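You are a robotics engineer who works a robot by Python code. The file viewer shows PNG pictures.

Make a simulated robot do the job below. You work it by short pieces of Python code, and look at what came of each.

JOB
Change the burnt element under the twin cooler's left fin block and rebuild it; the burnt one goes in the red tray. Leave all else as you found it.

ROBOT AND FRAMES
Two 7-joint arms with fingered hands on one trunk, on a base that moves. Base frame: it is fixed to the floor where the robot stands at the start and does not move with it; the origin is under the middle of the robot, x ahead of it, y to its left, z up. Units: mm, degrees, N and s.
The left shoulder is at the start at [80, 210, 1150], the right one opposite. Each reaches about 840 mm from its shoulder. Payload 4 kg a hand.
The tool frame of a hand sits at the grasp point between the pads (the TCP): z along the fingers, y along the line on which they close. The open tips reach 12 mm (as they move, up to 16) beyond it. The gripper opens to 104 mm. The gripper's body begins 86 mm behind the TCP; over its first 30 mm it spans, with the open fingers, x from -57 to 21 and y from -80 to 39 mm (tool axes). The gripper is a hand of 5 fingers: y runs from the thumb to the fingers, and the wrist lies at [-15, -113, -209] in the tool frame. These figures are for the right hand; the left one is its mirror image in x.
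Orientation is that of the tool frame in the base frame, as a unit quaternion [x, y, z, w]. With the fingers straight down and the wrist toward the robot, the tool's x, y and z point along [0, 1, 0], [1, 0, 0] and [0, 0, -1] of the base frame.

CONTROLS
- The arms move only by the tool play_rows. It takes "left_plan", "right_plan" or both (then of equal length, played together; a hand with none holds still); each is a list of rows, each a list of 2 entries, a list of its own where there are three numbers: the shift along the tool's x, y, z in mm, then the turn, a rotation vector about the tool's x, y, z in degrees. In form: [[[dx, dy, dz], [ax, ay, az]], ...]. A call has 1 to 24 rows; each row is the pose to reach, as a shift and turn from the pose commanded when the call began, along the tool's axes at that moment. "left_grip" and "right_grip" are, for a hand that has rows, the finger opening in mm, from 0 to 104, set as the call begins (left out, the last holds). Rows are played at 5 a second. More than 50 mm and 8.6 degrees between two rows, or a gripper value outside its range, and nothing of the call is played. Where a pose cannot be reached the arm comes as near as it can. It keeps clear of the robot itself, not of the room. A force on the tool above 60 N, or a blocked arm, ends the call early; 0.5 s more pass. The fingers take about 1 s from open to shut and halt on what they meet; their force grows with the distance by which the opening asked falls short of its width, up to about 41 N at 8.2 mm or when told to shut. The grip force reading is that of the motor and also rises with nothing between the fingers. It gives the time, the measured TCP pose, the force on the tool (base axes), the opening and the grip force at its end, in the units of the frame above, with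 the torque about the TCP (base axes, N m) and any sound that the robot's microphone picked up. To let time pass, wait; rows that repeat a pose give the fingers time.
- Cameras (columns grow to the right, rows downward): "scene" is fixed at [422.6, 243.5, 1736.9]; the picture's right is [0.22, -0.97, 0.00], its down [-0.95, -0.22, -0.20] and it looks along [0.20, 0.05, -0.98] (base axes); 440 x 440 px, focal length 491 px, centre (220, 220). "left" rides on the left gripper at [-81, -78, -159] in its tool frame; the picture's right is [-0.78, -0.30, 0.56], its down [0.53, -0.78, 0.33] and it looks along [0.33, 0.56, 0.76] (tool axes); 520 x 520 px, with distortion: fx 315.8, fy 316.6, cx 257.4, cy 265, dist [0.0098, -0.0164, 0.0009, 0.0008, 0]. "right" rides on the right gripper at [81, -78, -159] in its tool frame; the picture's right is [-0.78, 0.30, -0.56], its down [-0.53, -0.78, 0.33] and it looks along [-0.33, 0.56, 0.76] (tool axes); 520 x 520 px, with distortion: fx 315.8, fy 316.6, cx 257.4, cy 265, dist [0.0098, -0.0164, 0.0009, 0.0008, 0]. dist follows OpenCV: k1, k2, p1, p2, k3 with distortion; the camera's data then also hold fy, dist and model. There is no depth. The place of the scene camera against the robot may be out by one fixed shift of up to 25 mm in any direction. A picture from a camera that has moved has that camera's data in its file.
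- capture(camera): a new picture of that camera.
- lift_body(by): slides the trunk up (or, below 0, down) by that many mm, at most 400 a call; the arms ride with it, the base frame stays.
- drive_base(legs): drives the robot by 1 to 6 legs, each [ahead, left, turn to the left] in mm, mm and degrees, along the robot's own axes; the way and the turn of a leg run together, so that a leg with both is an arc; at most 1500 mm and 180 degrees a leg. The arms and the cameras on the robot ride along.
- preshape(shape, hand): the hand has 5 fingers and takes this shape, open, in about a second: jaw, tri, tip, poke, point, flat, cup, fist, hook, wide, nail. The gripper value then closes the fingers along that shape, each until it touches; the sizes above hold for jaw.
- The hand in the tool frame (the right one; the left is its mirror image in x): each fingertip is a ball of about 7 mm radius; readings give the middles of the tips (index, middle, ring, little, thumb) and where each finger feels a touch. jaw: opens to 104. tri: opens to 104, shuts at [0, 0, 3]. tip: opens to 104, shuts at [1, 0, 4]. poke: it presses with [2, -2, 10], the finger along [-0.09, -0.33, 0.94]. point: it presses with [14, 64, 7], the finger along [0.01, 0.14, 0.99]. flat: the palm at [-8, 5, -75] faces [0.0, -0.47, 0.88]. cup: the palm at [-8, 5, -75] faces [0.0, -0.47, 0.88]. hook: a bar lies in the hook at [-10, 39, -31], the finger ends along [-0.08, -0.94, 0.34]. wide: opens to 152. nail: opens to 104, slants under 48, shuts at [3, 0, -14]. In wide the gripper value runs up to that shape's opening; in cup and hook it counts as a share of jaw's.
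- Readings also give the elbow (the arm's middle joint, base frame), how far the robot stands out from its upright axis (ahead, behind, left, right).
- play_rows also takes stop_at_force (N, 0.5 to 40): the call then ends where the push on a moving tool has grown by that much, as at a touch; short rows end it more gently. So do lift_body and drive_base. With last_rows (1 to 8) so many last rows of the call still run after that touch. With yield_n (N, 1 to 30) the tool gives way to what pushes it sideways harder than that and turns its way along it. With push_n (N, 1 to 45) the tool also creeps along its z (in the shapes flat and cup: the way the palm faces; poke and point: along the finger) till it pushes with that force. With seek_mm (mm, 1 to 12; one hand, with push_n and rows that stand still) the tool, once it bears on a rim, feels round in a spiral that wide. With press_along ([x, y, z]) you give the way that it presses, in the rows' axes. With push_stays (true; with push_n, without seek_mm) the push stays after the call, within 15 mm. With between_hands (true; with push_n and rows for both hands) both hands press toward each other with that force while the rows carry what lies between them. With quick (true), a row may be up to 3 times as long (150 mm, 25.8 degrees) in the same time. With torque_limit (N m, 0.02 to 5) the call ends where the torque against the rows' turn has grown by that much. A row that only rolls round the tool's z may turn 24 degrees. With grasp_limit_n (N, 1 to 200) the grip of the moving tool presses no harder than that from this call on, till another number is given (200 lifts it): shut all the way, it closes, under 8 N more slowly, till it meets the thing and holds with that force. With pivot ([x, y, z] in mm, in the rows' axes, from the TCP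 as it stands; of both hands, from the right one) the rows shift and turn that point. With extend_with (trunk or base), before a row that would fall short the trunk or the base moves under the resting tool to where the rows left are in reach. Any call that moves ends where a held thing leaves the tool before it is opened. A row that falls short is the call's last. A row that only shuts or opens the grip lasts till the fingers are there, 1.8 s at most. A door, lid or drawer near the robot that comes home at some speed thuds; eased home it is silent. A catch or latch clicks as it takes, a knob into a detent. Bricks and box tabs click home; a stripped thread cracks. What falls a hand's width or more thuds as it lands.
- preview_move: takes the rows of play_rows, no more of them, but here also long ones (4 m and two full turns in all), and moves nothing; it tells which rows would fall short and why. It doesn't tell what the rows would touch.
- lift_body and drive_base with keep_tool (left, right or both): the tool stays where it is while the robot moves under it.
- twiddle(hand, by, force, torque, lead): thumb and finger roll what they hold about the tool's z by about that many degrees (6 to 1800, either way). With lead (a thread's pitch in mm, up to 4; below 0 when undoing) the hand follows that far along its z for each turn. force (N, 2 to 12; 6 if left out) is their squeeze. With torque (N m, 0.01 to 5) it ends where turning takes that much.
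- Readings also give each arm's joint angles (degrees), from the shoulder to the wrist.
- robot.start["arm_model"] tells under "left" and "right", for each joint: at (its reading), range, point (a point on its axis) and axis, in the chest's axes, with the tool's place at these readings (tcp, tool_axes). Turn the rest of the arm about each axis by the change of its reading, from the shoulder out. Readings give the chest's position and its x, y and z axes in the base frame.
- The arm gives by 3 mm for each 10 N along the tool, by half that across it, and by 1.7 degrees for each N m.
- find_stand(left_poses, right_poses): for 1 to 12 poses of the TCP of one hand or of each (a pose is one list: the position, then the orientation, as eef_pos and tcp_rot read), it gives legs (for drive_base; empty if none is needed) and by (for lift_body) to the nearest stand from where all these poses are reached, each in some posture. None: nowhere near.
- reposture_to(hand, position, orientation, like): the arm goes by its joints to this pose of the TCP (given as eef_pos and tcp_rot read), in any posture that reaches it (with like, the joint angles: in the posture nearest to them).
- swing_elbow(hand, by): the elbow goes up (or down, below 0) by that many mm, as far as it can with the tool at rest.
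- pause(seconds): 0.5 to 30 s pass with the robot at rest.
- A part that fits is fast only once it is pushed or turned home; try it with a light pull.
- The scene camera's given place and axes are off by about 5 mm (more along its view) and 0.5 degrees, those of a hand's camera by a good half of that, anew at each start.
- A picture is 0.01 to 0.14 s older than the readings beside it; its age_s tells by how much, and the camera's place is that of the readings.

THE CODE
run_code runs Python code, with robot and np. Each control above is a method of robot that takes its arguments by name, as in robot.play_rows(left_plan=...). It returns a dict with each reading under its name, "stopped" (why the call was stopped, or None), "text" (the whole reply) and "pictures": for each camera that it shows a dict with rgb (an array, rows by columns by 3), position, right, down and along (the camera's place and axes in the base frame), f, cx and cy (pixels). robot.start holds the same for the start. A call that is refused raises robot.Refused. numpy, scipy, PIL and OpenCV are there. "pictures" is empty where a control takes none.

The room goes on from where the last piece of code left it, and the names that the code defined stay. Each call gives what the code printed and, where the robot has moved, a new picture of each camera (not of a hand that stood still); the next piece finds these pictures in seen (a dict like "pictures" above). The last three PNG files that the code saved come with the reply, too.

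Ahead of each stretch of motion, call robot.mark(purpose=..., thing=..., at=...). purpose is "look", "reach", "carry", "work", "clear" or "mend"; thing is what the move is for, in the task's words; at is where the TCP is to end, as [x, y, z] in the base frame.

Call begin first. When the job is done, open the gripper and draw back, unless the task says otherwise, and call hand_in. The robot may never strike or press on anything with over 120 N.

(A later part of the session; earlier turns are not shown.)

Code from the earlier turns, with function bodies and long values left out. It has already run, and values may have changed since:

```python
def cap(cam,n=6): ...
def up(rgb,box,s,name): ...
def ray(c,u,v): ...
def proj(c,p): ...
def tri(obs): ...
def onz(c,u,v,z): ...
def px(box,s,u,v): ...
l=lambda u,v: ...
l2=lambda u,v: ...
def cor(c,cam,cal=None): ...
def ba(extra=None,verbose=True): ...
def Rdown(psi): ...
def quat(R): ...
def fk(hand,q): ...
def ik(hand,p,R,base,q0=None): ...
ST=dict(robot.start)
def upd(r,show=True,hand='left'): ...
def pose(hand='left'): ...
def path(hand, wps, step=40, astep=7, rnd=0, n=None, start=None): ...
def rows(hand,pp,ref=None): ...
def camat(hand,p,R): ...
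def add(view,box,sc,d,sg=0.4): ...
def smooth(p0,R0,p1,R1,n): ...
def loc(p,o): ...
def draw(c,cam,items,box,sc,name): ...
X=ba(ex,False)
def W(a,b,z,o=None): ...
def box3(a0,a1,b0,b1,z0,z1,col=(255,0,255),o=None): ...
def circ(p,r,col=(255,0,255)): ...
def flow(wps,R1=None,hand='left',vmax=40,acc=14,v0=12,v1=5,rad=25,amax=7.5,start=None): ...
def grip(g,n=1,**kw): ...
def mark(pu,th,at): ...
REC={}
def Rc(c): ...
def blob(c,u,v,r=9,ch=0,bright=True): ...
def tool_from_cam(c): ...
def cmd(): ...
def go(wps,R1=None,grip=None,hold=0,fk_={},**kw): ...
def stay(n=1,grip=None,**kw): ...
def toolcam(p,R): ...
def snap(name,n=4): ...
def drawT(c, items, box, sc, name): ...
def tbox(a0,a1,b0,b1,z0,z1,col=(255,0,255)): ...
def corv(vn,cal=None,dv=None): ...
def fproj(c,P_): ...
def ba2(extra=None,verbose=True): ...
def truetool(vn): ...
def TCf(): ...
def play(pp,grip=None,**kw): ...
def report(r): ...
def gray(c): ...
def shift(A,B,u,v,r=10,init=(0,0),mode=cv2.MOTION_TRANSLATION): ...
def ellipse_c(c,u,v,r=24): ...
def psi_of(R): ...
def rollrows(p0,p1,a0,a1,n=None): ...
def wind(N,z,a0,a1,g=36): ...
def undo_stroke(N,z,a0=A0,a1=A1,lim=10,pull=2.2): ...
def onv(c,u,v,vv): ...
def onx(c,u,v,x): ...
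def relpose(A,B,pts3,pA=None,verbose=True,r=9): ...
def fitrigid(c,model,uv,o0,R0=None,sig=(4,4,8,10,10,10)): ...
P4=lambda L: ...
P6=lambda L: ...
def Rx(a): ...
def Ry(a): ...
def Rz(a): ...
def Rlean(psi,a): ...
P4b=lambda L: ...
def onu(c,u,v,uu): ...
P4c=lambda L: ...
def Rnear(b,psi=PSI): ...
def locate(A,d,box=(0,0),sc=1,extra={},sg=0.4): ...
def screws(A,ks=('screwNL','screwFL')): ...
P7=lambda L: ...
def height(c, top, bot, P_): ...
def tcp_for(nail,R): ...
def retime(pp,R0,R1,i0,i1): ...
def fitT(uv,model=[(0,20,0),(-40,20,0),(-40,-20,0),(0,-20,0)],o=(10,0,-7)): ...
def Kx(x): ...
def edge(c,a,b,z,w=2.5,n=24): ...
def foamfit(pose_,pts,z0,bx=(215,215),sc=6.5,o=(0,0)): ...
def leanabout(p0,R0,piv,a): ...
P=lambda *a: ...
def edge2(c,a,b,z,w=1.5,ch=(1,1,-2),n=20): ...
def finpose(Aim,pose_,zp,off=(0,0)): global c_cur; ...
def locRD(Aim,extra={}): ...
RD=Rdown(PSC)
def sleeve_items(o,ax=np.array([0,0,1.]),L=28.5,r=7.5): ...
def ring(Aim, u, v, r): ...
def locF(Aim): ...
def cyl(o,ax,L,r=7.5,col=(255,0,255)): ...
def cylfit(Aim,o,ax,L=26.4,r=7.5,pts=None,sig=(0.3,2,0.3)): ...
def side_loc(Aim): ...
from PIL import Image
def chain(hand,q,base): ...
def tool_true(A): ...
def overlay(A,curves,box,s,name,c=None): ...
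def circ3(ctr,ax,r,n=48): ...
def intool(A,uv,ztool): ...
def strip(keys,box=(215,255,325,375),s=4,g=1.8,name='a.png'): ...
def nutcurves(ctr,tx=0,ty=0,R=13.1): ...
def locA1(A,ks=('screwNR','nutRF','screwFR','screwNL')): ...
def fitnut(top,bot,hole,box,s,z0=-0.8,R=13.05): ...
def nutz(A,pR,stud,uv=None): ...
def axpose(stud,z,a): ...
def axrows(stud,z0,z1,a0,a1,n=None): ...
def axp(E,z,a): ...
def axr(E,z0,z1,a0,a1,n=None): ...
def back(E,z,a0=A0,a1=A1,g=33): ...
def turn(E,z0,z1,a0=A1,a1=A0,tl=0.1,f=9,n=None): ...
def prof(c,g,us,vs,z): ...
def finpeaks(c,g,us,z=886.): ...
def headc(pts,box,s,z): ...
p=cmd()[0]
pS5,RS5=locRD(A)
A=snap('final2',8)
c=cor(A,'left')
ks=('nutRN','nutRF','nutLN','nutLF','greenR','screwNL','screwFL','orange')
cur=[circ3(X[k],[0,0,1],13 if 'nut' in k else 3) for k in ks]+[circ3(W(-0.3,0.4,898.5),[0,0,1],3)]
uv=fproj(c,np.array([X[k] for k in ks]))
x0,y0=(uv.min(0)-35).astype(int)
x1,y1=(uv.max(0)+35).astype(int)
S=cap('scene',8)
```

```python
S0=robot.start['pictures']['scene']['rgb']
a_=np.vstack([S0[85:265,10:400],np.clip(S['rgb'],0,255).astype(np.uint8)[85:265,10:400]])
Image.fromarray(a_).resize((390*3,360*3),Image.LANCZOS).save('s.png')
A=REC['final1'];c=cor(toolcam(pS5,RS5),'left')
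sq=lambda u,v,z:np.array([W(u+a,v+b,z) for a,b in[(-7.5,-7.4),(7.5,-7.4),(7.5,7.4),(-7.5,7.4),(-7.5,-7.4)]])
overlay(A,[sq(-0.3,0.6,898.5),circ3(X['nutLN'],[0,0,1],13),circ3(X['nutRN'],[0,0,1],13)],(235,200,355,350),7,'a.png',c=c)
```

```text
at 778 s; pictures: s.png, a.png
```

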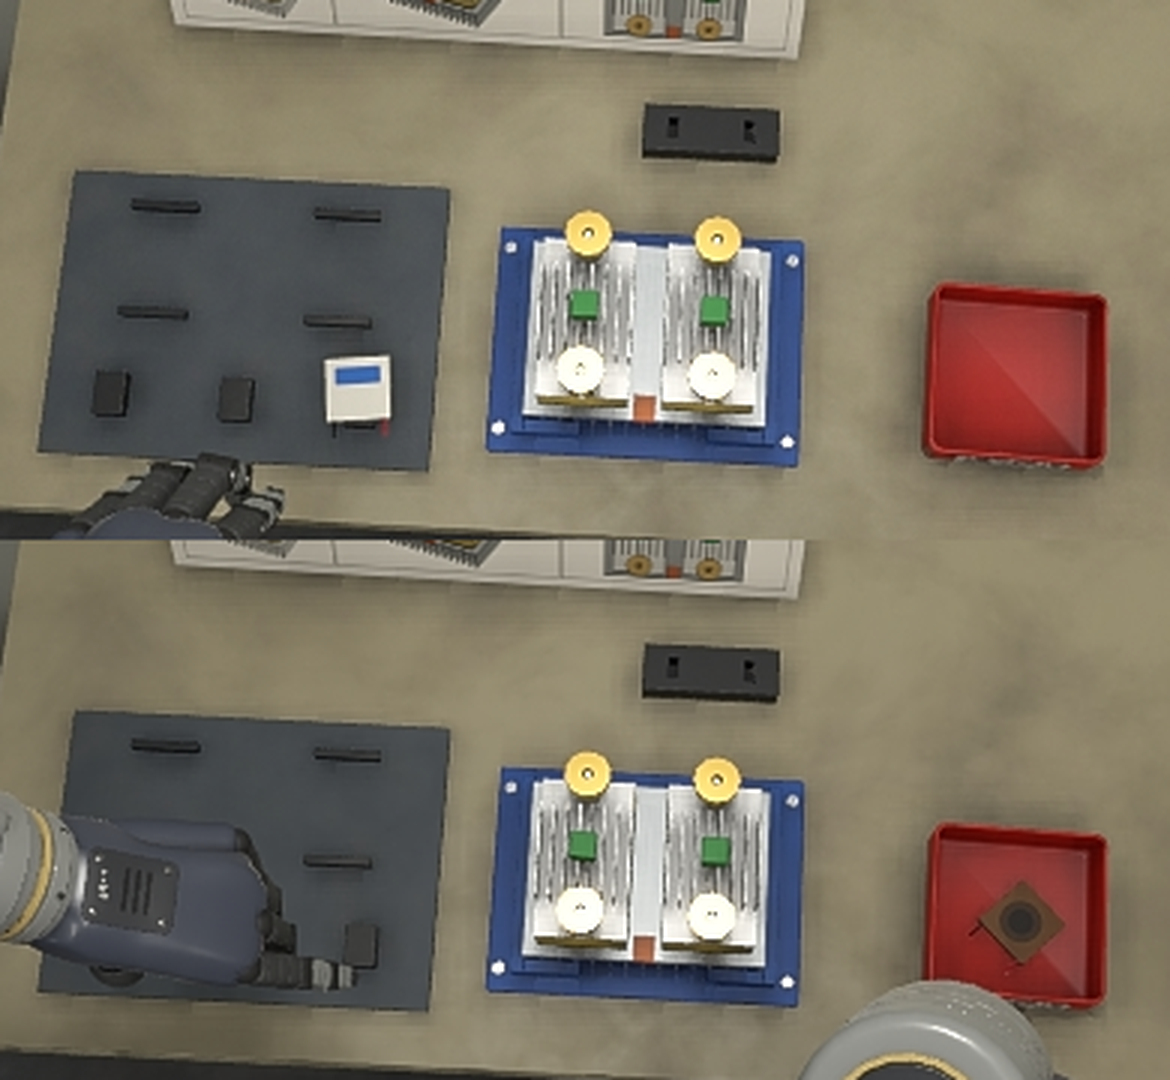

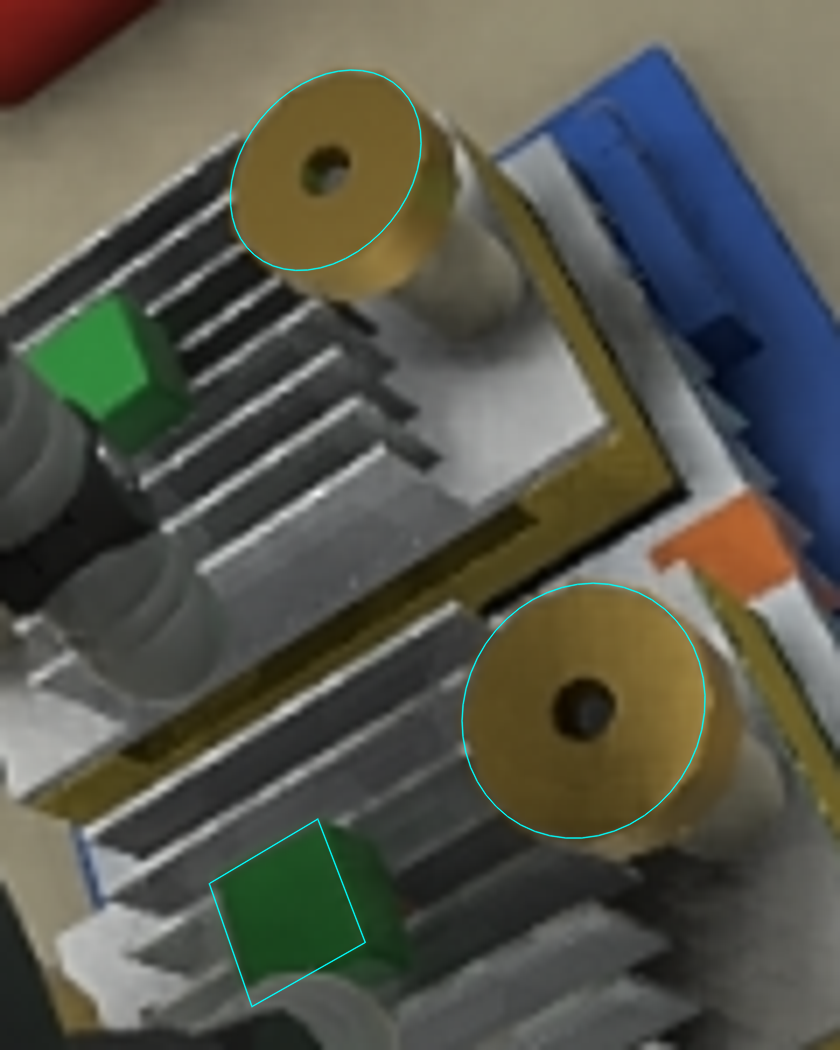

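Request:
hand_in()

```text
Handed in.
```

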